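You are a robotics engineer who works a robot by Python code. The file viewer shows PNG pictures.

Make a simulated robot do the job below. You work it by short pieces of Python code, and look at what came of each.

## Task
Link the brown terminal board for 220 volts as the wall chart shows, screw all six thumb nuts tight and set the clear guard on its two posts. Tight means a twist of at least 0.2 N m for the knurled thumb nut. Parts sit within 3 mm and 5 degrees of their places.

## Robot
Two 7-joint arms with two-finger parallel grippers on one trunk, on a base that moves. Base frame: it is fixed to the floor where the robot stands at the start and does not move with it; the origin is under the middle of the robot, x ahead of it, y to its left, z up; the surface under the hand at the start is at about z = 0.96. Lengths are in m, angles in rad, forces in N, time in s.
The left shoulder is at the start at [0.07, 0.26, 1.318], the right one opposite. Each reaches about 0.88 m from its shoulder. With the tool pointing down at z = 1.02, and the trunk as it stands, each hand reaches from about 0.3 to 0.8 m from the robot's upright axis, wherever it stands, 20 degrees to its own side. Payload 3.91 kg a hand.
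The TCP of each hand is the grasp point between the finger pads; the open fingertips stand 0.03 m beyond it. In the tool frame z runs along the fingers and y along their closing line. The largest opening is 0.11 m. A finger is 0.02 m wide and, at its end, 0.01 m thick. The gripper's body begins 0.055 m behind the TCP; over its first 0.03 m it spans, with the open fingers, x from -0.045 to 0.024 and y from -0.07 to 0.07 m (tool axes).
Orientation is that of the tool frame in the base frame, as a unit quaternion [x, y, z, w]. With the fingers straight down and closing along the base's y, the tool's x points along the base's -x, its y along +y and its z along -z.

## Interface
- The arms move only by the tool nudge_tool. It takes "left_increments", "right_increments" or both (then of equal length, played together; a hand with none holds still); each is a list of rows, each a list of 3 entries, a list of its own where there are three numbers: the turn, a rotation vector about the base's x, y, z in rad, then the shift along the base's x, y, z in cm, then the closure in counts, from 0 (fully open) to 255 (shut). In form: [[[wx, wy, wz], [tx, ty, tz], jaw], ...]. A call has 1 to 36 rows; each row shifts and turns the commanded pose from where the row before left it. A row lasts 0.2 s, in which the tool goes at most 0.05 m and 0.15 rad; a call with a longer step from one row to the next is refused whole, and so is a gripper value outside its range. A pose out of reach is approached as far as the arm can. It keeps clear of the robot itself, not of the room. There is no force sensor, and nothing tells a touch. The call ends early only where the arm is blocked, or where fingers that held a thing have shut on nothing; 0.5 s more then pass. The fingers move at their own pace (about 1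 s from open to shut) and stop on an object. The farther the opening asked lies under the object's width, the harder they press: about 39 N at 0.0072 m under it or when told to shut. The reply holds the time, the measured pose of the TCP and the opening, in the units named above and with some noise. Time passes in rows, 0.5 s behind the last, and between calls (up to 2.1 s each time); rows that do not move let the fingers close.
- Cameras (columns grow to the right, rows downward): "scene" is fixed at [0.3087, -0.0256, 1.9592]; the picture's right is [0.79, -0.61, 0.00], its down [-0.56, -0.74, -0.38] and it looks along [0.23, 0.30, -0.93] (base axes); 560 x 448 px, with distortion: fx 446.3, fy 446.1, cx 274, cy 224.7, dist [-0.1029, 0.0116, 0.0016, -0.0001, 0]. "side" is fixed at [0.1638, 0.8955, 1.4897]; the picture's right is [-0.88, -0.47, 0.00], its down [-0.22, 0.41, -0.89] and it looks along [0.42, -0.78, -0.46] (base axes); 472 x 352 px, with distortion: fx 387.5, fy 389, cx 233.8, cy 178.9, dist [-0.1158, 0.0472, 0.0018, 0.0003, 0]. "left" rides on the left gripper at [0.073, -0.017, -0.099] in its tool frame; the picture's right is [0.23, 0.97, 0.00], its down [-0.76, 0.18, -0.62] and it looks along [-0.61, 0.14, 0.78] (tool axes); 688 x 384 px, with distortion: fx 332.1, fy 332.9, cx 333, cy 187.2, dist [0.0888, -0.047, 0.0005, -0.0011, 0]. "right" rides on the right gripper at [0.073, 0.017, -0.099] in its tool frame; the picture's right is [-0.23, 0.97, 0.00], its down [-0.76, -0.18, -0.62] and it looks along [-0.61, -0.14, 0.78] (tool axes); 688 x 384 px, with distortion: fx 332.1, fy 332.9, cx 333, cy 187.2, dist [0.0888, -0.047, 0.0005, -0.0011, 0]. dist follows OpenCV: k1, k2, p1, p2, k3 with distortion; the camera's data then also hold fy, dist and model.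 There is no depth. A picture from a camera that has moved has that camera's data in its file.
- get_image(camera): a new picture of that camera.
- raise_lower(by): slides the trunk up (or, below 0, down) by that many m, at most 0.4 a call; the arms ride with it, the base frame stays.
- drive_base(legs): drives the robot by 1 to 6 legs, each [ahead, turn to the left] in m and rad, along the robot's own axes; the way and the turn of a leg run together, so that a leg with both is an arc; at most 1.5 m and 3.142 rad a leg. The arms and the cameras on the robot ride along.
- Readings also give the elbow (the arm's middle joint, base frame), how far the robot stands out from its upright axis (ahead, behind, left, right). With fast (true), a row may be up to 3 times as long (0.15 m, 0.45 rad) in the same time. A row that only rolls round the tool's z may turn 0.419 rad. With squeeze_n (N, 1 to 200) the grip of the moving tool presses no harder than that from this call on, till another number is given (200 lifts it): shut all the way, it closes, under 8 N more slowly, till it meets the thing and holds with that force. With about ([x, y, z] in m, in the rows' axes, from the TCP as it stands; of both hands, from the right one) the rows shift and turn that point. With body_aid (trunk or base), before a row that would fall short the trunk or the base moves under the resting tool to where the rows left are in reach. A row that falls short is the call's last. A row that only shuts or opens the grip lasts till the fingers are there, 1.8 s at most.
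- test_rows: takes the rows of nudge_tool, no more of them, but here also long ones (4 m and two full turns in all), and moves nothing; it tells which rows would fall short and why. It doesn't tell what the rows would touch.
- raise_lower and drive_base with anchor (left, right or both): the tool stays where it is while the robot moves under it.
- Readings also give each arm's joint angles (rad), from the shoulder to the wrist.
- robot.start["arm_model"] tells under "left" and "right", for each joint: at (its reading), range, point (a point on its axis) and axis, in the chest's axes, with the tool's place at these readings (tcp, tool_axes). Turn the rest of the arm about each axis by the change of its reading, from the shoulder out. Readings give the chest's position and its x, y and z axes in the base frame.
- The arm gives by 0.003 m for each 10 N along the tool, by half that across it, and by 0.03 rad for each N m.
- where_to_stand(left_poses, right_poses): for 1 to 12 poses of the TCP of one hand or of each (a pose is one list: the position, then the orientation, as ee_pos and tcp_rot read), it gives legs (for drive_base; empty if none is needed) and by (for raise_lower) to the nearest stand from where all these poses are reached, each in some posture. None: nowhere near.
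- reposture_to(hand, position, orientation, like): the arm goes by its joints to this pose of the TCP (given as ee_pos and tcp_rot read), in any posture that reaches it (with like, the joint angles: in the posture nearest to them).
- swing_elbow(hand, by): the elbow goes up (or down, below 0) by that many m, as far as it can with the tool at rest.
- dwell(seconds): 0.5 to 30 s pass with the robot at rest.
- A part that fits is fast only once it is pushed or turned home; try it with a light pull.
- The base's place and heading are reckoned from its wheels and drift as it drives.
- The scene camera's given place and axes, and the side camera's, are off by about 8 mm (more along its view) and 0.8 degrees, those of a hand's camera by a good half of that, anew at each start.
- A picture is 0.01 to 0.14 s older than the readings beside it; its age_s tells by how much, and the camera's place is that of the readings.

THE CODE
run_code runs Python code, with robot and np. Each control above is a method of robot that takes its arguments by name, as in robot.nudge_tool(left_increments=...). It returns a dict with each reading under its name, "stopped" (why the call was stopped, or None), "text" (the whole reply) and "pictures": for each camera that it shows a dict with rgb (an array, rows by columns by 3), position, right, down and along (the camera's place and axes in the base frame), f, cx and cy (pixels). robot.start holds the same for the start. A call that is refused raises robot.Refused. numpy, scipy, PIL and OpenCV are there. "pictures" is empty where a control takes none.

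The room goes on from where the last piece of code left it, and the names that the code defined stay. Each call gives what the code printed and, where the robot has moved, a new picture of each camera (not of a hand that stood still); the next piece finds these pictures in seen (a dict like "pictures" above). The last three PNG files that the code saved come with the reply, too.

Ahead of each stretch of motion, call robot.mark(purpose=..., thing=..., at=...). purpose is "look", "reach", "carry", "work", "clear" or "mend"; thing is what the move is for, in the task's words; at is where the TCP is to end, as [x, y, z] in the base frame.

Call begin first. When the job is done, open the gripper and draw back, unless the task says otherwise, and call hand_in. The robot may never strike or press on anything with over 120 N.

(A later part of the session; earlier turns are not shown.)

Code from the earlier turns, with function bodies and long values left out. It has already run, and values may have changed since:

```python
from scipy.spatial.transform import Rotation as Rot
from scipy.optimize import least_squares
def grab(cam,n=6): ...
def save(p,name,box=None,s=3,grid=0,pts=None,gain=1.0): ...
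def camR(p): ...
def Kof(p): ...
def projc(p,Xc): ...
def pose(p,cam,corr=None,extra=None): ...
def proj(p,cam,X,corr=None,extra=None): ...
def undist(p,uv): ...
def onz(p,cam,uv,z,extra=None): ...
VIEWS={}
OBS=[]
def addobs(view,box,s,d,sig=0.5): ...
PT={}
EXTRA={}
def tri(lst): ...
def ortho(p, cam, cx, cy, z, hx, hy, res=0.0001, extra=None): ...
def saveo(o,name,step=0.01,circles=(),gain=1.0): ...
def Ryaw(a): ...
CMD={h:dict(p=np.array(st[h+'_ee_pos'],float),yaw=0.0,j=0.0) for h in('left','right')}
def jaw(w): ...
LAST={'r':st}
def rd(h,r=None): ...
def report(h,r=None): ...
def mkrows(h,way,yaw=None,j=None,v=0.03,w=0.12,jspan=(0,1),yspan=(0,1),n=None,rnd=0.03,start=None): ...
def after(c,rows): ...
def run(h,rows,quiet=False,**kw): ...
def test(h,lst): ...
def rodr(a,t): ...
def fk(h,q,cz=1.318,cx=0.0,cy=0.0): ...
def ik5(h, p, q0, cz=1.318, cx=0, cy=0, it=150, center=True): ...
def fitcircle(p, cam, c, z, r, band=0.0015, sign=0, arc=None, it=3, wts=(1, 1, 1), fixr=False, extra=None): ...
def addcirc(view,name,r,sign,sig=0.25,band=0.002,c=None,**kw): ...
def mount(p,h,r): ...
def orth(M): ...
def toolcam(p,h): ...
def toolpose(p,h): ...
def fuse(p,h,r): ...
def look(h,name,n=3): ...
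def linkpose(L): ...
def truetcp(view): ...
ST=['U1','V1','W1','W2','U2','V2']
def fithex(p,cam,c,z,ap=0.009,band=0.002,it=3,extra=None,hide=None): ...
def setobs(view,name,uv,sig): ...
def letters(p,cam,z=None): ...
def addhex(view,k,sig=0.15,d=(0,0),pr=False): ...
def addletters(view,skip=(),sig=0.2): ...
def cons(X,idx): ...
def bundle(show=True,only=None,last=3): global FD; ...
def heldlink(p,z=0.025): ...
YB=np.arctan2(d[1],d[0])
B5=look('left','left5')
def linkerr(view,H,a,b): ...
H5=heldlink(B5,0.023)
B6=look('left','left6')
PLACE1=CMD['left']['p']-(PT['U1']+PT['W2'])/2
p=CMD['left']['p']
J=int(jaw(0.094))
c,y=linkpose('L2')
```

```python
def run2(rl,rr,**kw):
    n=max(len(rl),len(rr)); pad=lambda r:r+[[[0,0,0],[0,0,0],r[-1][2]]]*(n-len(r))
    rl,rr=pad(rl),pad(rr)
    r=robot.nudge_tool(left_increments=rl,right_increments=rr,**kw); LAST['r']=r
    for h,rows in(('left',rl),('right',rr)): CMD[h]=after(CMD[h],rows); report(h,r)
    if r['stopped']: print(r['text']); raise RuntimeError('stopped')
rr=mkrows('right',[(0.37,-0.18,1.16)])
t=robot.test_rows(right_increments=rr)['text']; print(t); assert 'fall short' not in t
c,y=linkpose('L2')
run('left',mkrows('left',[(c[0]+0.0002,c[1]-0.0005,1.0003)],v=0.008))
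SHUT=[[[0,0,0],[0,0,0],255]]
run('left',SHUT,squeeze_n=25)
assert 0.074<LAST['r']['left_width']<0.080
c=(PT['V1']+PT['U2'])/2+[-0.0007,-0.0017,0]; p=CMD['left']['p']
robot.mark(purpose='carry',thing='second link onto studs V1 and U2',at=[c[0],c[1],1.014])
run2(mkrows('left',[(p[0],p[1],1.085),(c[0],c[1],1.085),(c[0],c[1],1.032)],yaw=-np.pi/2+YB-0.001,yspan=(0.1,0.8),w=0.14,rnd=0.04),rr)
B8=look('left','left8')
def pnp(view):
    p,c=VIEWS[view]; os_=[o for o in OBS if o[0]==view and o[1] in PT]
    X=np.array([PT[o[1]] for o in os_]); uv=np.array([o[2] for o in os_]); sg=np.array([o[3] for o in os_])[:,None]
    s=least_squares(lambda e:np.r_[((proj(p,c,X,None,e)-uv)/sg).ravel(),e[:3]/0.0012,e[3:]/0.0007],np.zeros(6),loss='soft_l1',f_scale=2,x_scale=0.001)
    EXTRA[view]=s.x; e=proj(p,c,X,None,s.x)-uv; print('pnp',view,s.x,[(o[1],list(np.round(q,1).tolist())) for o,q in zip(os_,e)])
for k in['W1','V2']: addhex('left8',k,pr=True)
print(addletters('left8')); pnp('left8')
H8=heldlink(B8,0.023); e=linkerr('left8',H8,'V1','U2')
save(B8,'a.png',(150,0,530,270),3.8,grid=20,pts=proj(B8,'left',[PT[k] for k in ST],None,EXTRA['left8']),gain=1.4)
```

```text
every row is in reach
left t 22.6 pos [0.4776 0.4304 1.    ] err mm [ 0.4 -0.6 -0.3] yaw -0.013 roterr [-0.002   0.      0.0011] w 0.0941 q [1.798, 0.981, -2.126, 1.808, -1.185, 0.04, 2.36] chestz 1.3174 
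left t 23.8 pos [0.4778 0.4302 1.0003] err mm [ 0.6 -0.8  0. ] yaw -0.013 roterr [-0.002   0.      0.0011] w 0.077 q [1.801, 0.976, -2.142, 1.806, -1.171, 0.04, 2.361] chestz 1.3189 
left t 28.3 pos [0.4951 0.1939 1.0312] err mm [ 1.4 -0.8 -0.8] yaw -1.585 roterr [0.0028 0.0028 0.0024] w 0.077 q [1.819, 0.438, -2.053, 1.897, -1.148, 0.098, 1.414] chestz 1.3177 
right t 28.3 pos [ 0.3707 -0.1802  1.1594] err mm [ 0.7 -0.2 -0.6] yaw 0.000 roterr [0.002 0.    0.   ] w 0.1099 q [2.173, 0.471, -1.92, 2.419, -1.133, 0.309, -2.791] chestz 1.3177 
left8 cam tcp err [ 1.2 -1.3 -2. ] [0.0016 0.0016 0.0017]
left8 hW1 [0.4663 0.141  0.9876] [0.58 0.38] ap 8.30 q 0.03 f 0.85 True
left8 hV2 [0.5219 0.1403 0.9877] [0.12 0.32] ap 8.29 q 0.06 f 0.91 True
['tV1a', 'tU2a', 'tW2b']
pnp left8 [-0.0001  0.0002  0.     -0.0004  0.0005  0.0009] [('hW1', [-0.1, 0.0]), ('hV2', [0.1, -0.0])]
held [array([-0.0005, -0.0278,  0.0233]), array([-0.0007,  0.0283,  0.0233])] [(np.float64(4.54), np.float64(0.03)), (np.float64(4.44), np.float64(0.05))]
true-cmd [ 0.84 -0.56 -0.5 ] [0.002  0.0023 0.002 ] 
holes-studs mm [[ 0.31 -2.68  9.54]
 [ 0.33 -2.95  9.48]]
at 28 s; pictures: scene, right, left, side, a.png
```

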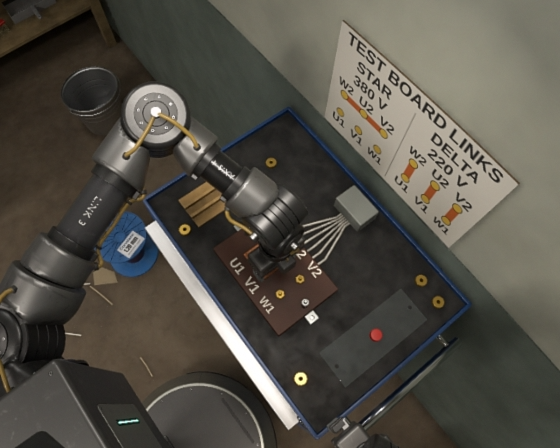

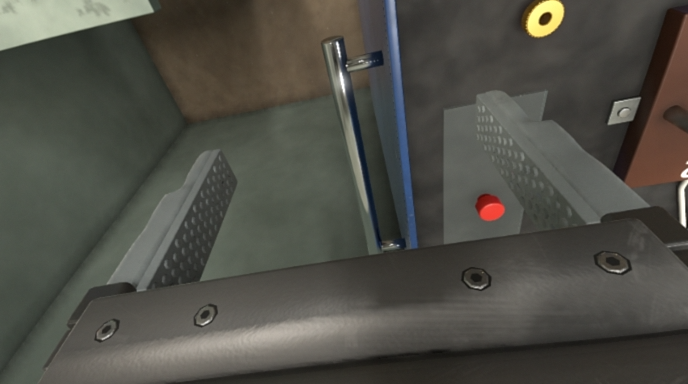

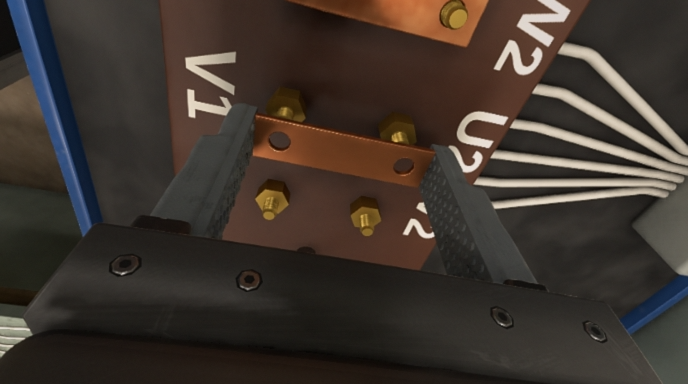

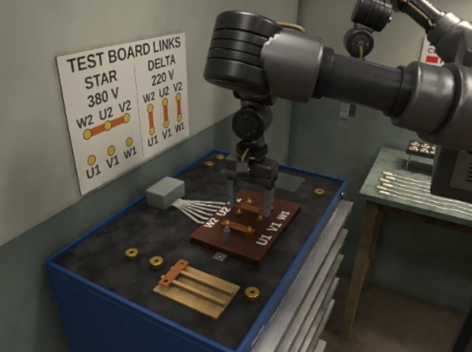

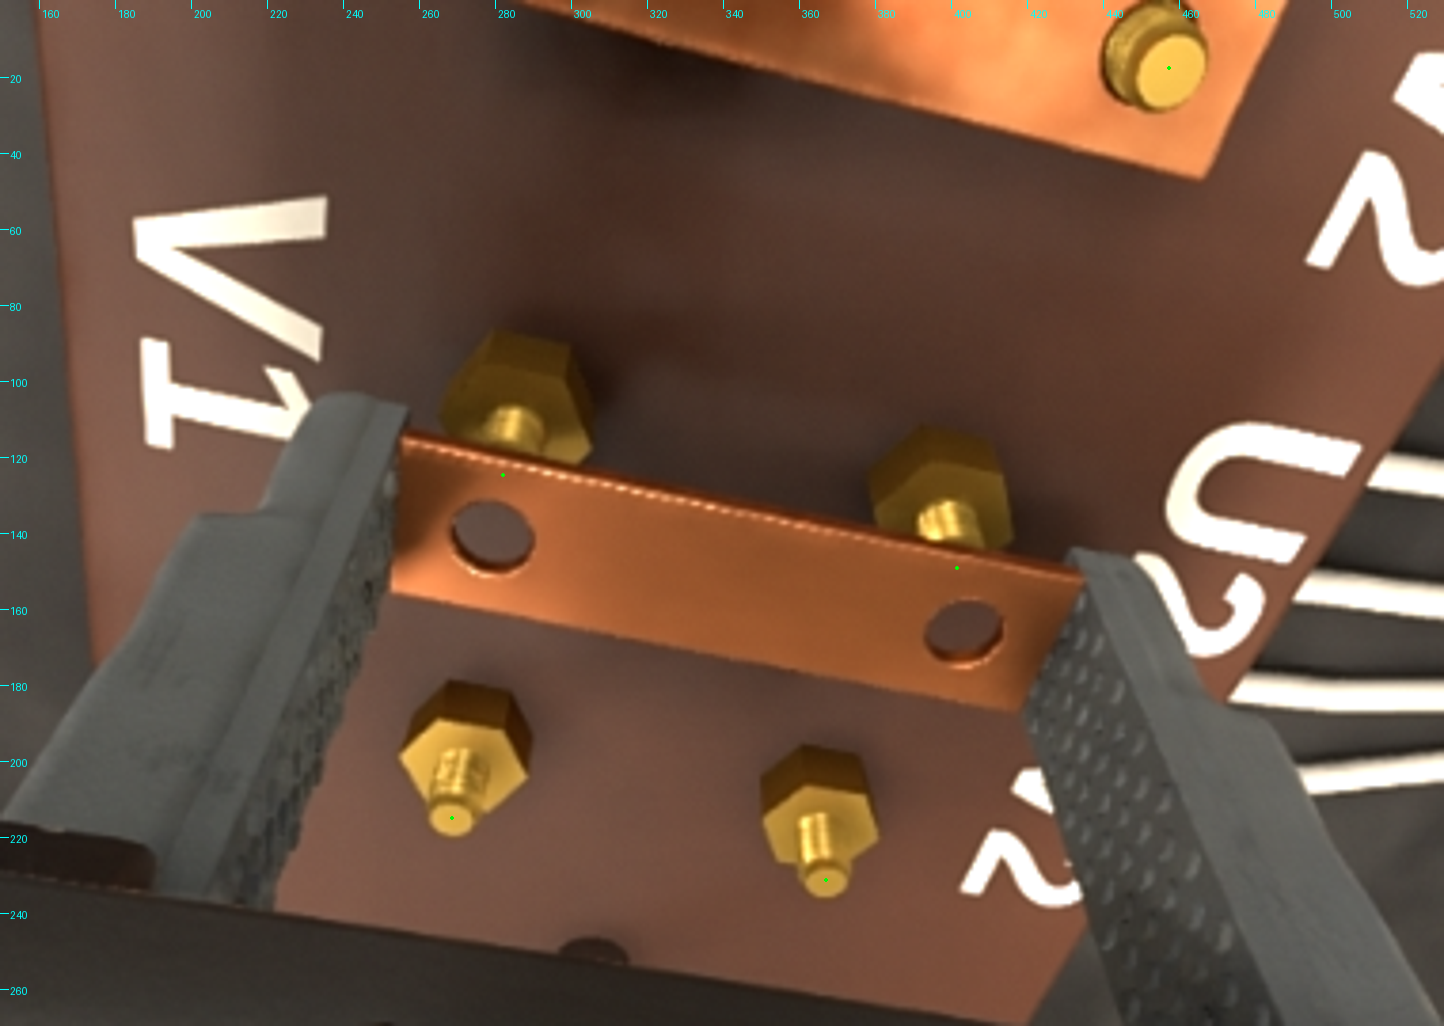

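```python
addobs('left8',(150,0),3.8,dict(W2=(1171,70),W1=(451,819),V2=(826,881)),0.3)
run('left',[[[0,0,0.001],[-0.015,0.13,-0.22],255]]*2)
B9=look('left','left9')
for k in['W1','V2']: addhex('left9',k,pr=True)
print(addletters('left9')); addcirc('left9','W2',0.0028,-1,band=0.0012,sig=0.3)
bundle(only=['V1','U2'],last=2)
H9=heldlink(B9,0.023); e=linkerr('left9',H9,'V1','U2')
save(B9,'a.png',(150,0,530,270),3.8,grid=20,pts=proj(B9,'left',[PT[k] for k in ST],None,EXTRA['left9']),gain=1.4)
```

```text
left t 29.0 pos [0.4936 0.1967 1.0273] err mm [ 0.2 -0.6 -0.3] yaw -1.583 roterr [0.0043 0.0042 0.0004] w 0.077 q [1.81, 0.445, -2.058, 1.899, -1.145, 0.087, 1.407] chestz 1.3177 
left9 cam tcp err [ 0.6  0.8 -1. ] [0.003  0.0031 0.0006]
left9 hW1 [0.4658 0.141  0.9876] [0.08 0.34] ap 8.38 q 0.04 f 0.89 True
left9 hV2 [0.522  0.1404 0.9877] [0.18 0.43] ap 8.37 q 0.06 f 0.96 True
['tV1a', 'tU2a', 'tW2b']
left9 W2 [0.5236 0.2526 0.9986] d [0.48 0.41] r 3.02 q 0.03 f 0.92
left [ 0.0004 -0.0037 -0.0001 -0.0037 -0.0024 -0.0034] sd [0.0014 0.0016 0.0012 0.0003 0.0004 0.0007]
right [ 0.0081 -0.0043 -0.0029 -0.0047 -0.001  -0.0002] sd [0.0033 0.0028 0.0015 0.0005 0.0006 0.0007]
FD [0.0096 0.0552 0.03  ]
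fingers left [ 0.2 -0.2 -0.2  0.4 -0.  -0.  -0.1 -0.1]
fingers right [ 0.1 -0.2 -0.1  0.3  0.3  0.3 -0.4 -0.5]
left8 8 rms 0.10 [] [-0.      0.0004  0.0007 -0.0004  0.0006  0.0008]
left9 6 rms 0.12 [] [-0.0018 -0.0004 -0.0002 -0.     -0.0004 -0.0008]
V1 [0.4665 0.1967 0.9986] [0.0004 0.0004 0.0008]
U2 [0.5226 0.196  0.9985] [0.0004 0.0004 0.0008]
held [array([-0.0011, -0.0278,  0.0246]), array([-0.0009,  0.0283,  0.0246])] [(np.float64(4.68), np.float64(0.2)), (np.float64(3.98), np.float64(0.33))]
true-cmd [ 0.36 -0.47 -1.25] [0.0016 0.003  0.0003] 
holes-studs mm [[-0.61 -0.65  3.27]
 [-0.59 -0.41  3.17]]
at 29 s; pictures: scene, left, side, a.png
```

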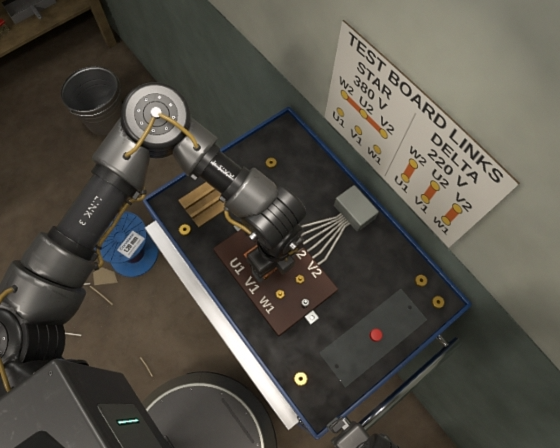

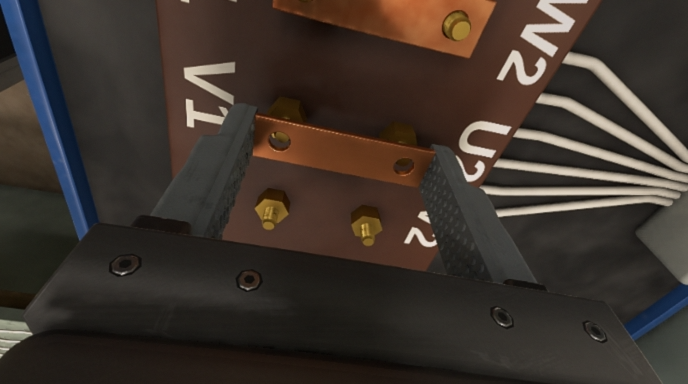

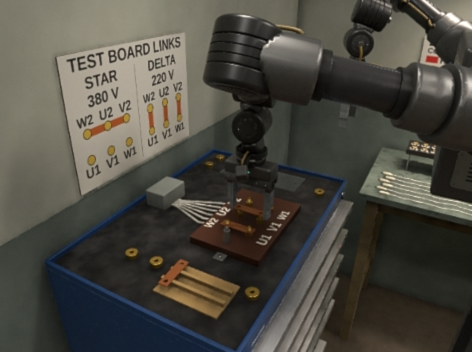

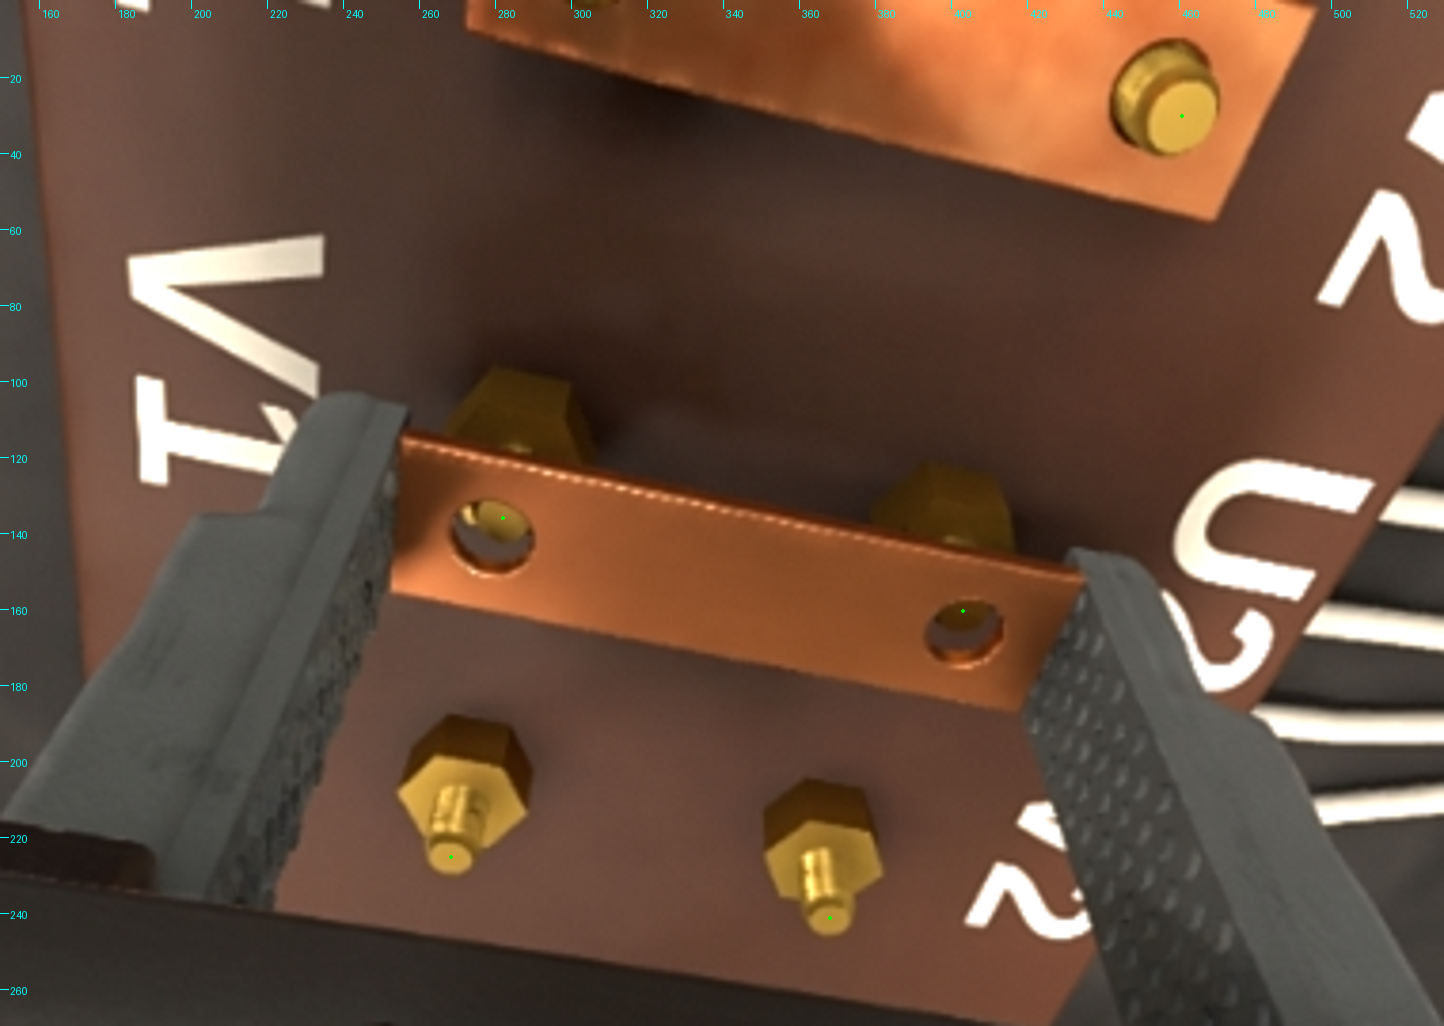

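```python
e=linkerr('left9',H8,'V1','U2')
run('left',[[[0,0,0],[0.03,0.01,-0.15],255]]+[[[0,0,0],[0,0,-0.205],255]]*5)
B10=look('left','left10'); save(B10,'a.png',(150,0,530,270),3,gain=1.4)
```

```text
true-cmd [ 0.36 -0.47 -1.25] [0.0016 0.003  0.0003] 
holes-studs mm [[-0.62 -0.01  4.52]
 [-0.61 -0.24  4.41]]
left t 30.6 pos [0.4931 0.1965 1.016 ] err mm [-0.6 -0.9  0.1] yaw -1.583 roterr [0.0028 0.0028 0.0004] w 0.077 q [1.785, 0.442, -2.063, 1.887, -1.134, 0.066, 1.4] chestz 1.3178 
left10 cam tcp err [-0.9  0.1 -0.7] [0.002  0.0028 0.0003]
at 31 s; pictures: scene, left, side, a.png
```

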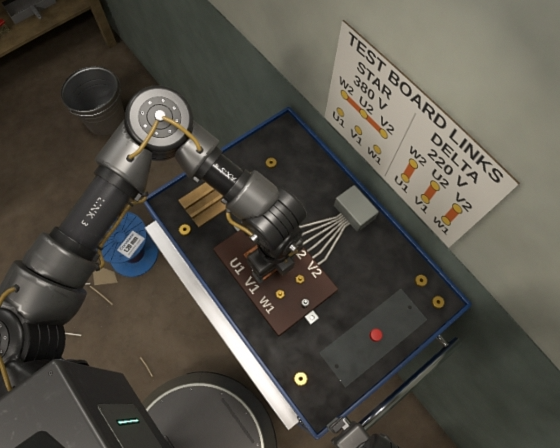

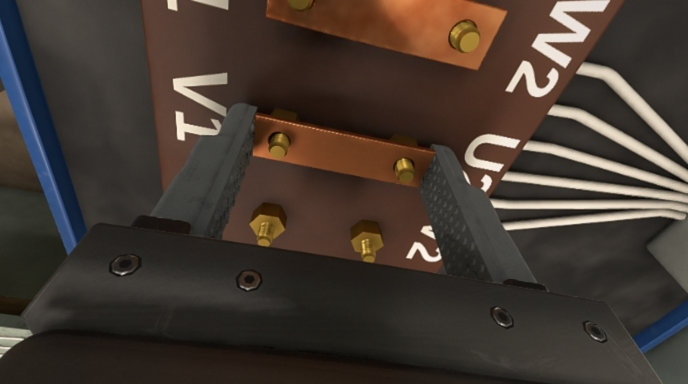

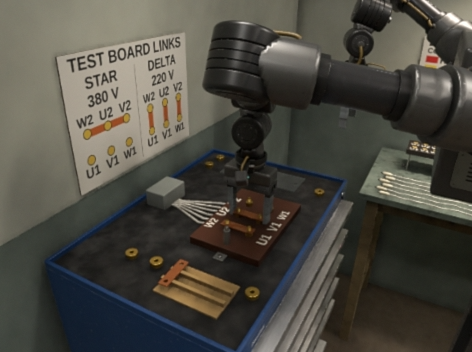

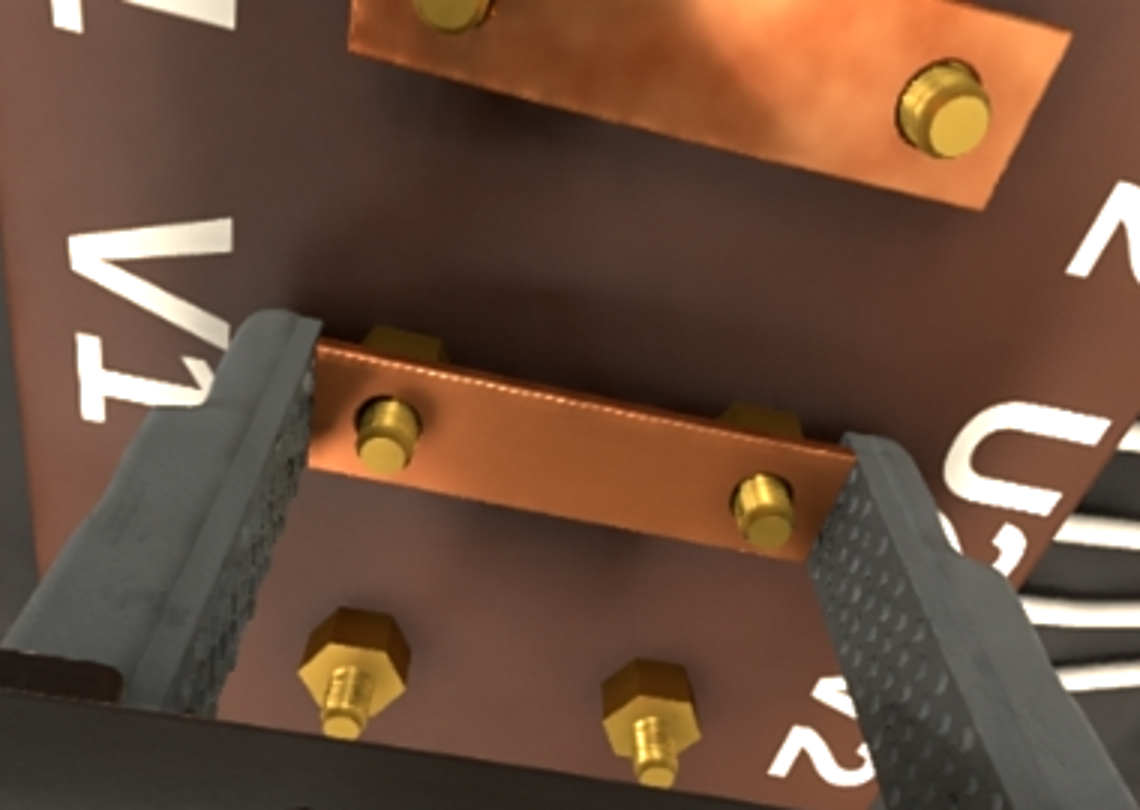

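```python
p=CMD['left']['p']; c,y=linkpose('L3'); print(c,y)
robot.mark(purpose='clear',thing='second link',at=[p[0],p[1],1.06])
run('left',[[[0,0,0],[0,0,0],J]],quiet=True)
robot.mark(purpose='reach',thing='third link',at=[c[0],c[1],1.0])
run('left',mkrows('left',[(p[0],p[1],1.085),(c[0],c[1]-0.0003,1.085),(c[0],c[1]-0.0003,1.0003)],yaw=y-0.002,yspan=(0.2,0.85),w=0.14,rnd=0.04))
B11=look('left','left11')
for k in['L3a','L3b']: addcirc('left11',k,0.0045,1,wts=(1,0,0))
H=heldlink(B11,0.023)
```

```text
[0.5421 0.4333 0.9765] 0.0411973459200984
left t 36.6 pos [0.5427 0.431  0.9992] err mm [ 0.6 -2.  -1.1] yaw 0.039 roterr [-0.0001  0.004  -0.0032] w 0.094 q [1.744, 0.84, -2.091, 1.511, -1.189, 0.141, 2.276] chestz 1.3178 
left11 cam tcp err [-0.6  0.3  1. ] [-0.0018  0.0047  0.0006]
left11 L3a [0.5405 0.4607 0.9765] d [-0.41 -0.6 ] r 4.52 q 0.09 f 1.00
left11 L3b [0.5428 0.4048 0.9765] d [-0.5  -0.48] r 4.56 q 0.06 f 1.00
held [array([ 0.0003, -0.0274,  0.0242]), array([0.0008, 0.0287, 0.0242])] [(np.float64(4.34), np.float64(0.07)), (np.float64(3.93), np.float64(0.15))]
at 37 s; pictures: scene, left, side
```

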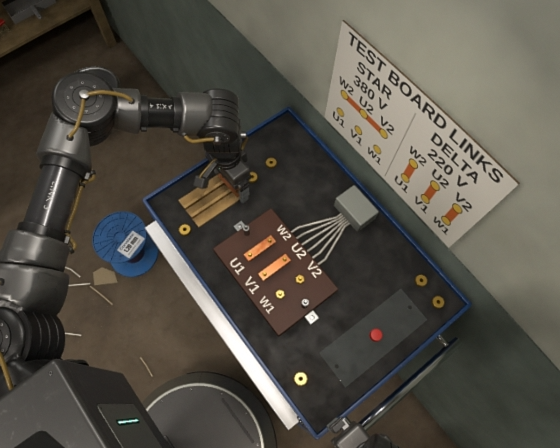

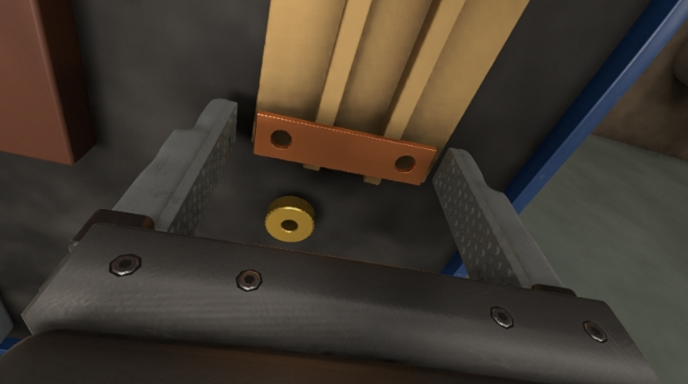

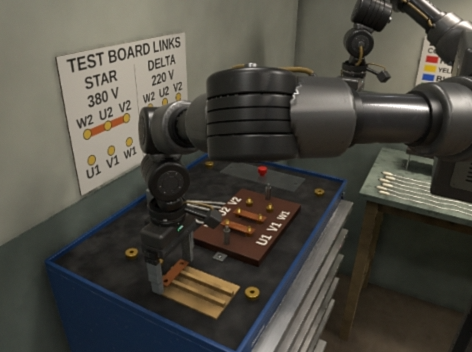

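```python
addcirc('left11','nB',0.0135,-1,wts=(1,1,0),band=0.002)
save(B11,'b.png',(250,180,330,255),10,grid=10,gain=1.4)
run('left',SHUT,squeeze_n=25)
assert 0.074<LAST['r']['left_width']<0.080
c=(PT['W1']+PT['V2'])/2+[-0.0009,-0.0003,0]; p=CMD['left']['p']
robot.mark(purpose='carry',thing='third link onto studs W1 and V2',at=[c[0],c[1],1.015])
run('left',mkrows('left',[(p[0],p[1],1.085),(c[0],c[1],1.085),(c[0],c[1],1.033)],yaw=-np.pi/2+YB,yspan=(0.1,0.8),w=0.14,rnd=0.04))
B12=look('left','left12')
print(addletters('left12')); addcirc('left12','U2',0.003,-1,band=0.0012,sig=0.3); pnp('left12')
H12=heldlink(B12,0.023); e=linkerr('left12',H12,'W1','V2')
save(B12,'a.png',(150,0,530,270),3.8,grid=20,pts=proj(B12,'left',[PT[k] for k in ST],None,EXTRA['left12']),gain=1.4)
```

```text
left11 nB [0.597  0.418  0.9718] d [-0.5  -0.35] r 13.20 q 0.07 f 1.00
left t 38.0 pos [0.543  0.4307 0.9995] err mm [ 0.9 -2.3 -0.8] yaw 0.039 roterr [ 0.004   0.0001 -0.0032] w 0.0769 q [1.745, 0.84, -2.091, 1.517, -1.19, 0.133, 2.281] chestz 1.3178 
left t 42.8 pos [0.4936 0.1379 1.0338] err mm [ 0.7 -2.1  0.8] yaw -1.584 roterr [-0.     -0.0028  0.0043] w 0.0769 q [1.81, 0.307, -2.028, 1.857, -1.14, 0.11, 1.511] chestz 1.3183 
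left12 cam tcp err [0.4 0.2 1. ] [ 0.0003 -0.003   0.0006]
['tW1a', 'tU2b', 'tV2a', 'tV2b']
left12 U2 [0.523  0.1949 0.9985] d [ 0.37 -1.17] r 3.06 q 0.03 f 0.96
pnp left12 [ 0.0012  0.0004 -0.0003  0.0002  0.0008 -0.0014] [('tV2a', [0.6, 0.1]), ('tV2b', [-8.2, -0.3]), ('U2', [0.1, 0.1])]
held [array([ 0.0004, -0.0278,  0.0237]), array([0.0005, 0.0283, 0.0237])] [(np.float64(4.49), np.float64(0.07)), (np.float64(4.43), np.float64(0.07))]
true-cmd [ 0.63  0.03 -0.61] [ 0.0014 -0.0026  0.0016] 
holes-studs mm [[ 0.06  0.11 10.05]
 [ 0.09  0.33 10.24]]
at 43 s; pictures: scene, left, side, b.png, a.png
```

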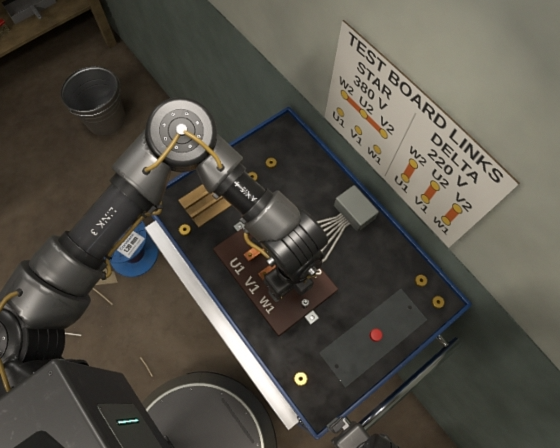

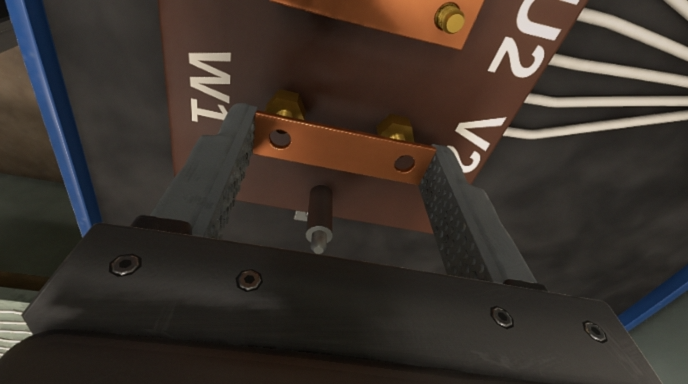

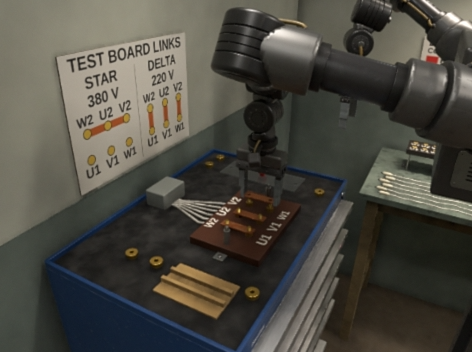

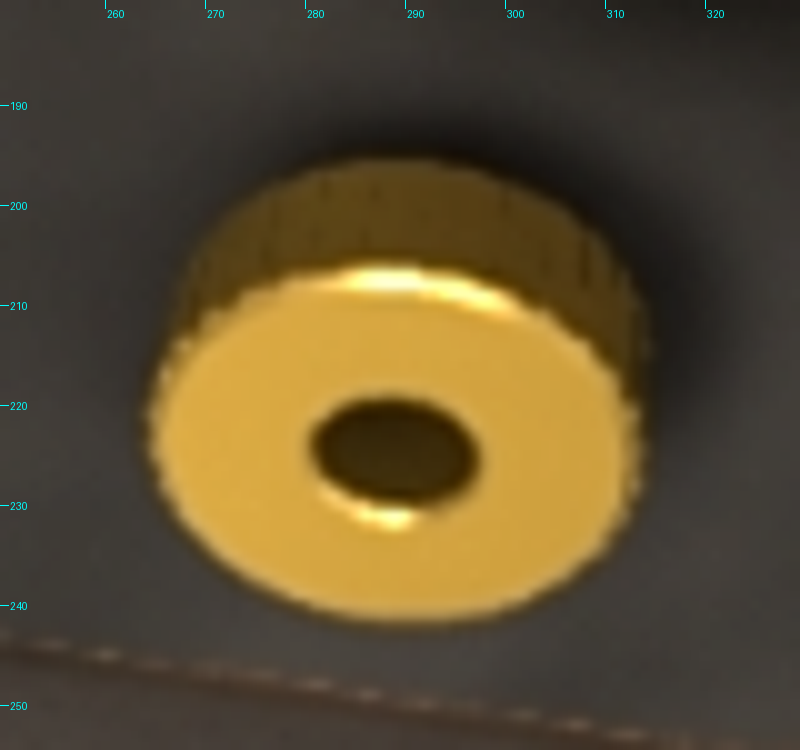

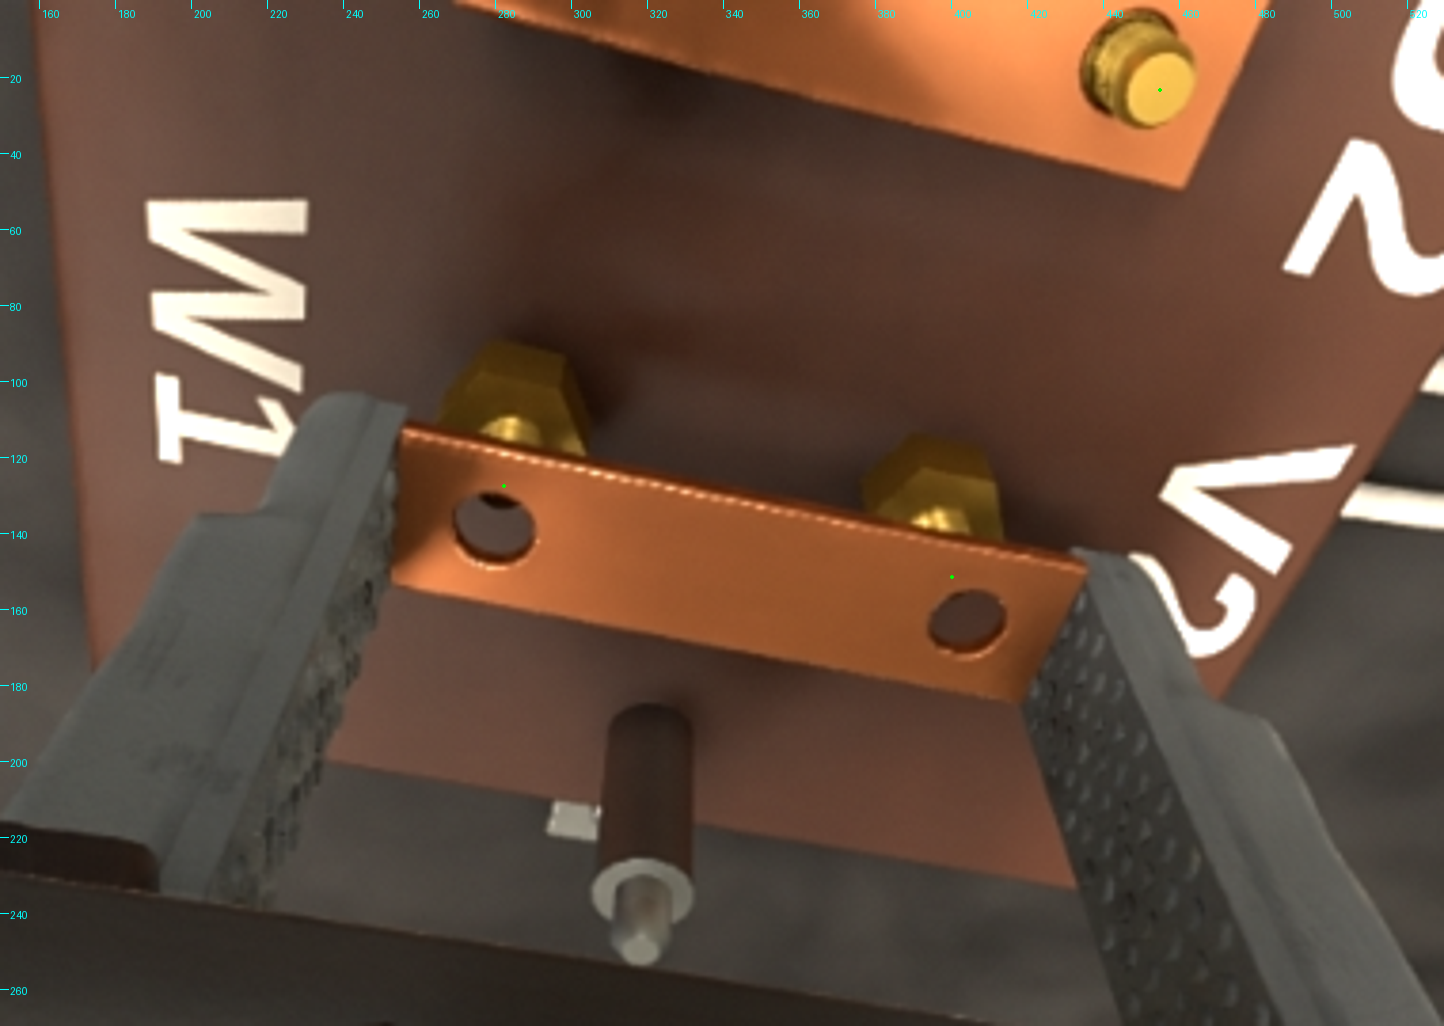

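```python
OBS[:]=[o for o in OBS if not(o[0]=='left12' and o[1]=='tV2b')]
addobs('left12',(150,0),3.8,dict(pR=(641,948)),0.4)
pnp('left12'); e=linkerr('left12',H12,'W1','V2').mean(0)
assert np.abs(e[:2]).max()<0.0012
dz=(e[2]+0.0073)*100
run('left',[[[0,0,0],[-e[0]*70,-e[1]*70,-dz/7],255]]+[[[0,0,0],[0,0,-dz/7],255]]*6)
B13=look('left','left13'); save(B13,'a.png',(150,0,530,270),3,gain=1.4)
S1=grab('side',6); save(S1,'b.png',(235,275,270,310),24,grid=5,gain=2.2)
# height of the knurled rim from the earlier close picture
for hh in(0.008,0.009,0.010,0.012,0.014): print(hh,proj(B11,'left',[0.597-0.0133,0.418,0.9718-hh]))
```

```text
pnp left12 [ 0.0005 -0.0001  0.0012  0.0002  0.0009 -0.0013] [('tV2a', [0.1, -0.0]), ('U2', [-0.3, 0.0]), ('pR', [0.2, -0.1])]
true-cmd [ 0.78  0.02 -0.43] [ 0.0007 -0.003   0.0031] 
holes-studs mm [[ 0.22  0.04 10.21]
 [ 0.25  0.34 10.43]]
left t 44.5 pos [0.4935 0.139  1.0169] err mm [ 0.7 -0.9  1.5] yaw -1.584 roterr [-0.0029 -0.0056  0.0014] w 0.0769 q [1.777, 0.302, -2.039, 1.843, -1.127, 0.08, 1.501] chestz 1.3183 
left13 cam tcp err [0.9 0.  0.4] [-0.0013 -0.0035  0.0016]
0.008 [[295.2835 197.0952]]
0.009 [[295.4548 195.9028]]
0.01 [[295.6246 194.7208]]
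0.012 [[295.9594 192.3876]]
0.014 [[296.2881 190.0946]]
at 45 s; pictures: scene, left, side, a.png, b.png
```

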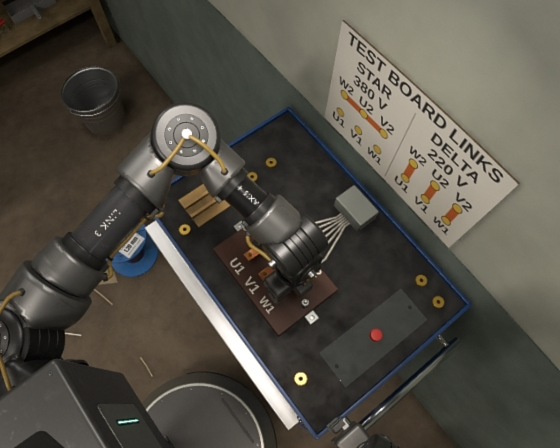

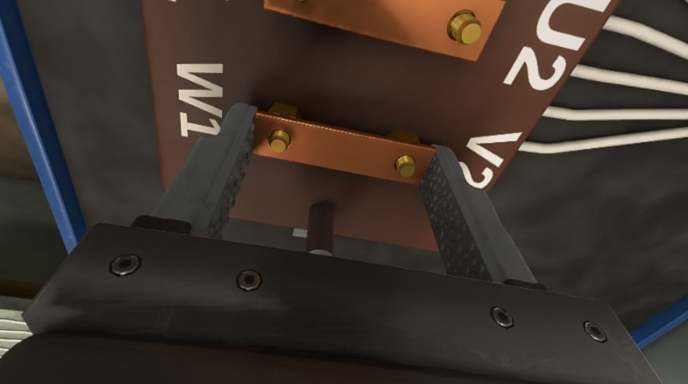

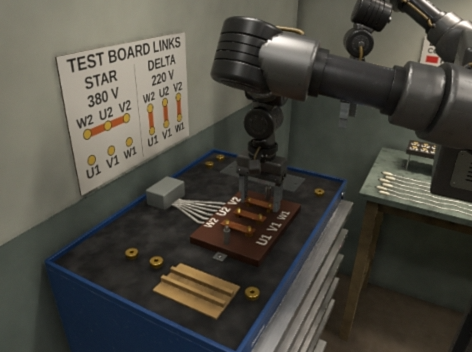

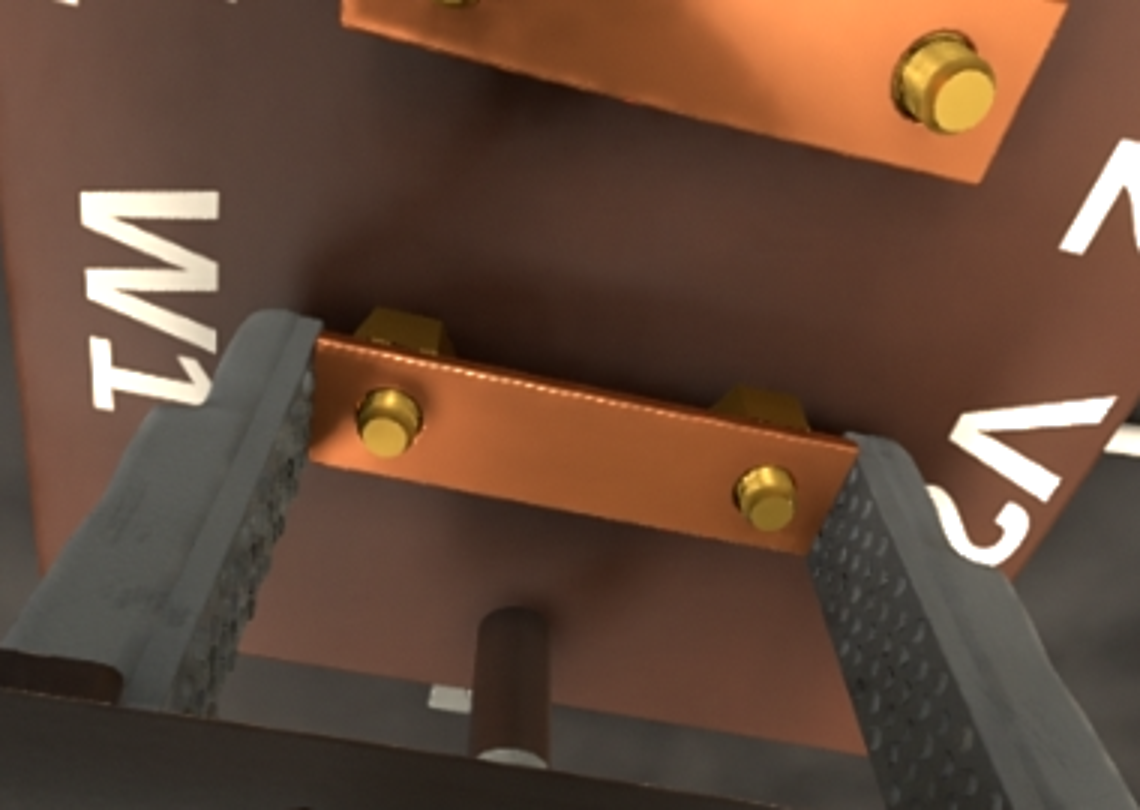

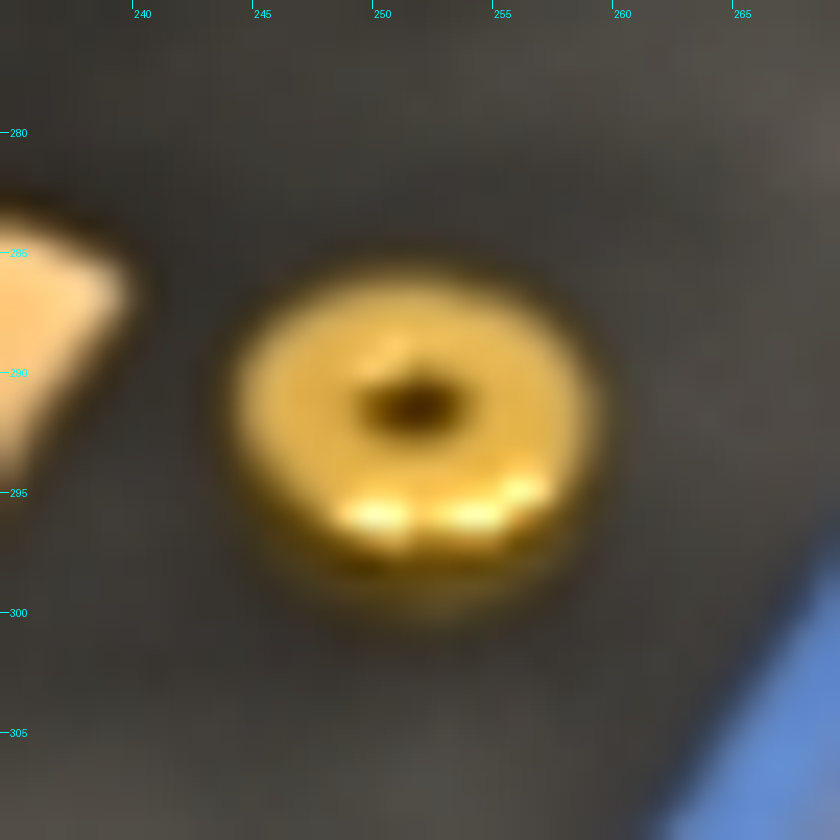

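```python
bundle(only=['nA','nB','nC','rNL','gN','cNL'],last=1)
p=CMD['left']['p']; c=PT['nA']; JN=int(jaw(0.042))
robot.mark(purpose='clear',thing='third link',at=[p[0],p[1],1.06])
run('left',[[[0,0,0],[0,0,0],J]],quiet=True)
robot.mark(purpose='reach',thing='first thumb nut',at=[c[0],c[1],0.9935])
run('left',mkrows('left',[(p[0],p[1],1.08),(c[0],c[1],1.08),(c[0],c[1],1.008)],yaw=-0.2,j=JN,yspan=(0.15,0.85),jspan=(0.25,0.7),w=0.14,rnd=0.04))
B14=look('left','left14')
addcirc('left14','nA',0.0133,-1,wts=(1,1,0),band=0.002)
print(fitcircle(B14,'left',PT['nA'],PT['nA'][2],0.0043,0.0015,1,wts=(1,1,0)))
save(B14,'a.png',(230,60,450,230),6,grid=10,gain=1.2)
```

```text
left [ 0.0005 -0.0038 -0.0002 -0.0036 -0.0024 -0.0034] sd [0.0014 0.0015 0.0011 0.0003 0.0004 0.0007]
right [ 0.0082 -0.0042 -0.0028 -0.0047 -0.001  -0.0002] sd [0.0032 0.0028 0.0015 0.0005 0.0006 0.0007]
FD [0.0096 0.0552 0.03  ]
fingers left [ 0.2 -0.2 -0.2  0.4 -0.   0.  -0.1 -0.1]
fingers right [ 0.1 -0.2 -0.1  0.3  0.3  0.3 -0.4 -0.5]
left12 4 rms 0.06 [] [ 0.0011  0.0002  0.0015  0.      0.0007 -0.0009]
nA [0.3866 0.4043 0.9719] [0.0004 0.0004 0.001 ]
nB [0.5974 0.4183 0.9719] [0.0008 0.0004 0.001 ]
nC [0.6602 0.4217 0.9719] [0.0009 0.0005 0.001 ]
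cNL [0.4112 0.3221 0.9772] [0.0006 0.0006 0.001 ]
rNL [0.4181 0.483  0.9613] [0.0005 0.0005 0.0012]
gN [ 0.4676 -0.0547  0.9601] [0.0008 0.001  0.0014]
left t 49.3 pos [0.3874 0.4023 1.0076] err mm [ 0.8 -2.  -0.4] yaw -0.200 roterr [ 0.0024  0.0038 -0.0023] w 0.0421 q [1.862, 1.087, -2.173, 2.199, -1.216, -0.087, 2.424] chestz 1.3184 
left14 cam tcp err [ 0.2  0.3 -0.7] [0.0014 0.0035 0.    ]
left14 nA [0.3877 0.4042 0.9719] d [ 1.01 -0.11] r 13.71 q 0.40 f 0.94
(array([0.387 , 0.405 , 0.9719]), np.float64(0.00530650174812907), np.float64(0.35596185964690413), np.float64(0.8611111111111112))
at 49 s; pictures: scene, left, side, a.png
```

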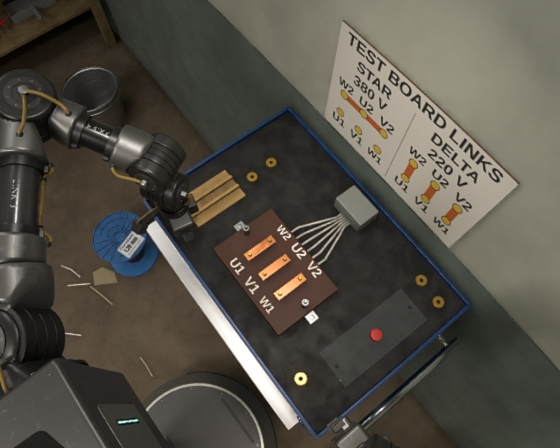

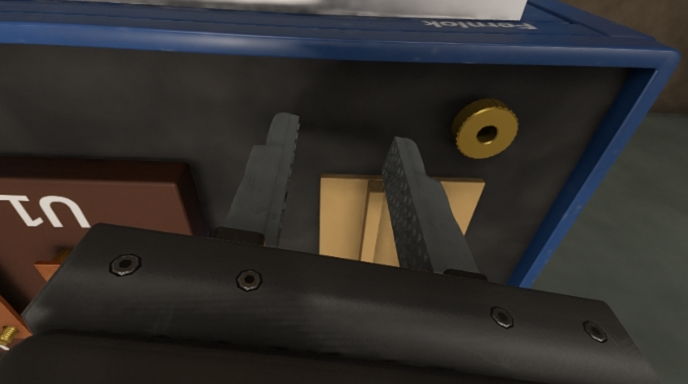

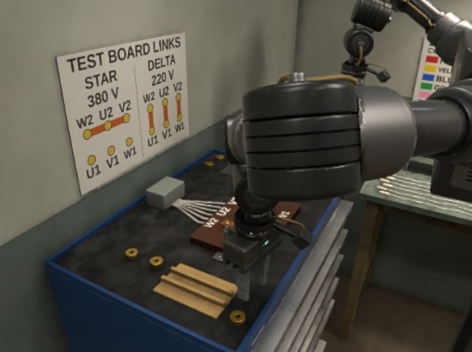

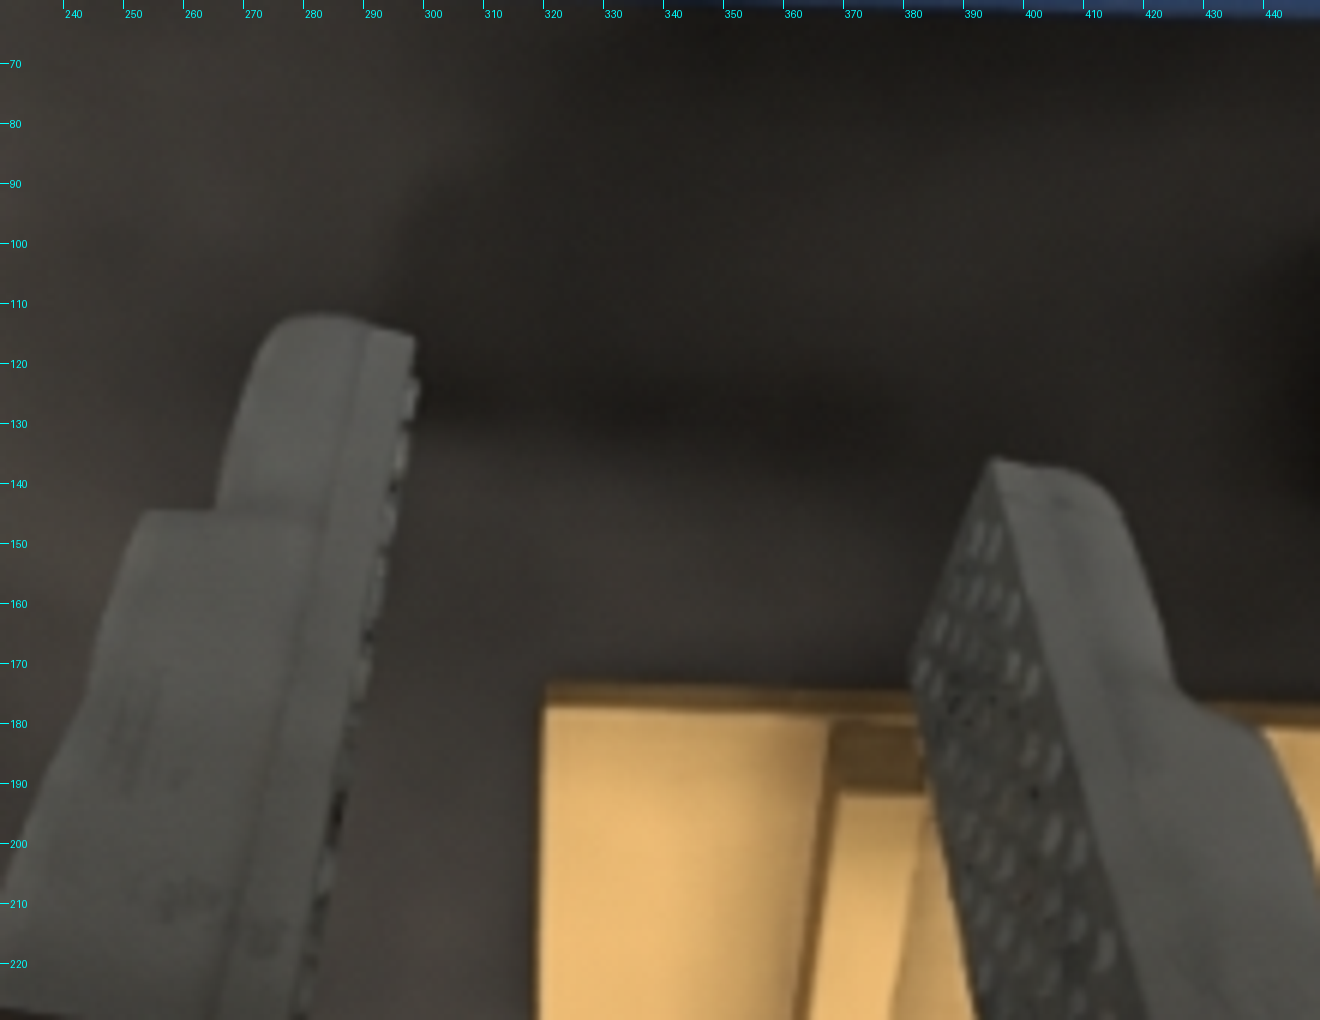

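```python
OBS[:]=[o for o in OBS if not(o[0]=='left14')]
ZN=PT['nA'][2]
c=onz(B14,'left',[(487,133)],ZN)[0]
f=fitcircle(B14,'left',c,ZN,0.0133,0.002,-1,wts=(1,1,0)); print(f)
print(fitcircle(B14,'left',c,ZN,0.0043,0.0015,1,wts=(1,1,0)))
NA=f[0]
SC=grab('scene',4)
save(SC,'a.png',(140,100,480,440),3.5,pts=proj(SC,'scene',[PT[k] for k in['nA','nB','nC','nD','nE','nF','gN','gF','knob','rFL']+ST]),gain=1.4)
save(B14,'b.png',(430,80,540,190),9,grid=10,gain=1.5,pts=proj(B14,'left',[NA+[-0.0131,-0.003,-h] for h in(0,0.008,0.01,0.012,0.014)]+[PT['rNL'],PT['rNL']-[0,0,0.003]]))
test('left',[((NA[0],NA[1],1.02),-0.2),((NA[0],NA[1],0.993),-0.2)])
```

```text
(array([0.3833, 0.4693, 0.9719]), np.float64(0.013192082960081487), np.float64(0.08931434804210647), np.float64(1.0))
(array([0.3833, 0.4694, 0.9719]), np.float64(0.004340445440318261), np.float64(0.06098368906111429), np.float64(1.0))
every row is in reach
at 49 s; pictures: scene, side, a.png, b.png
```

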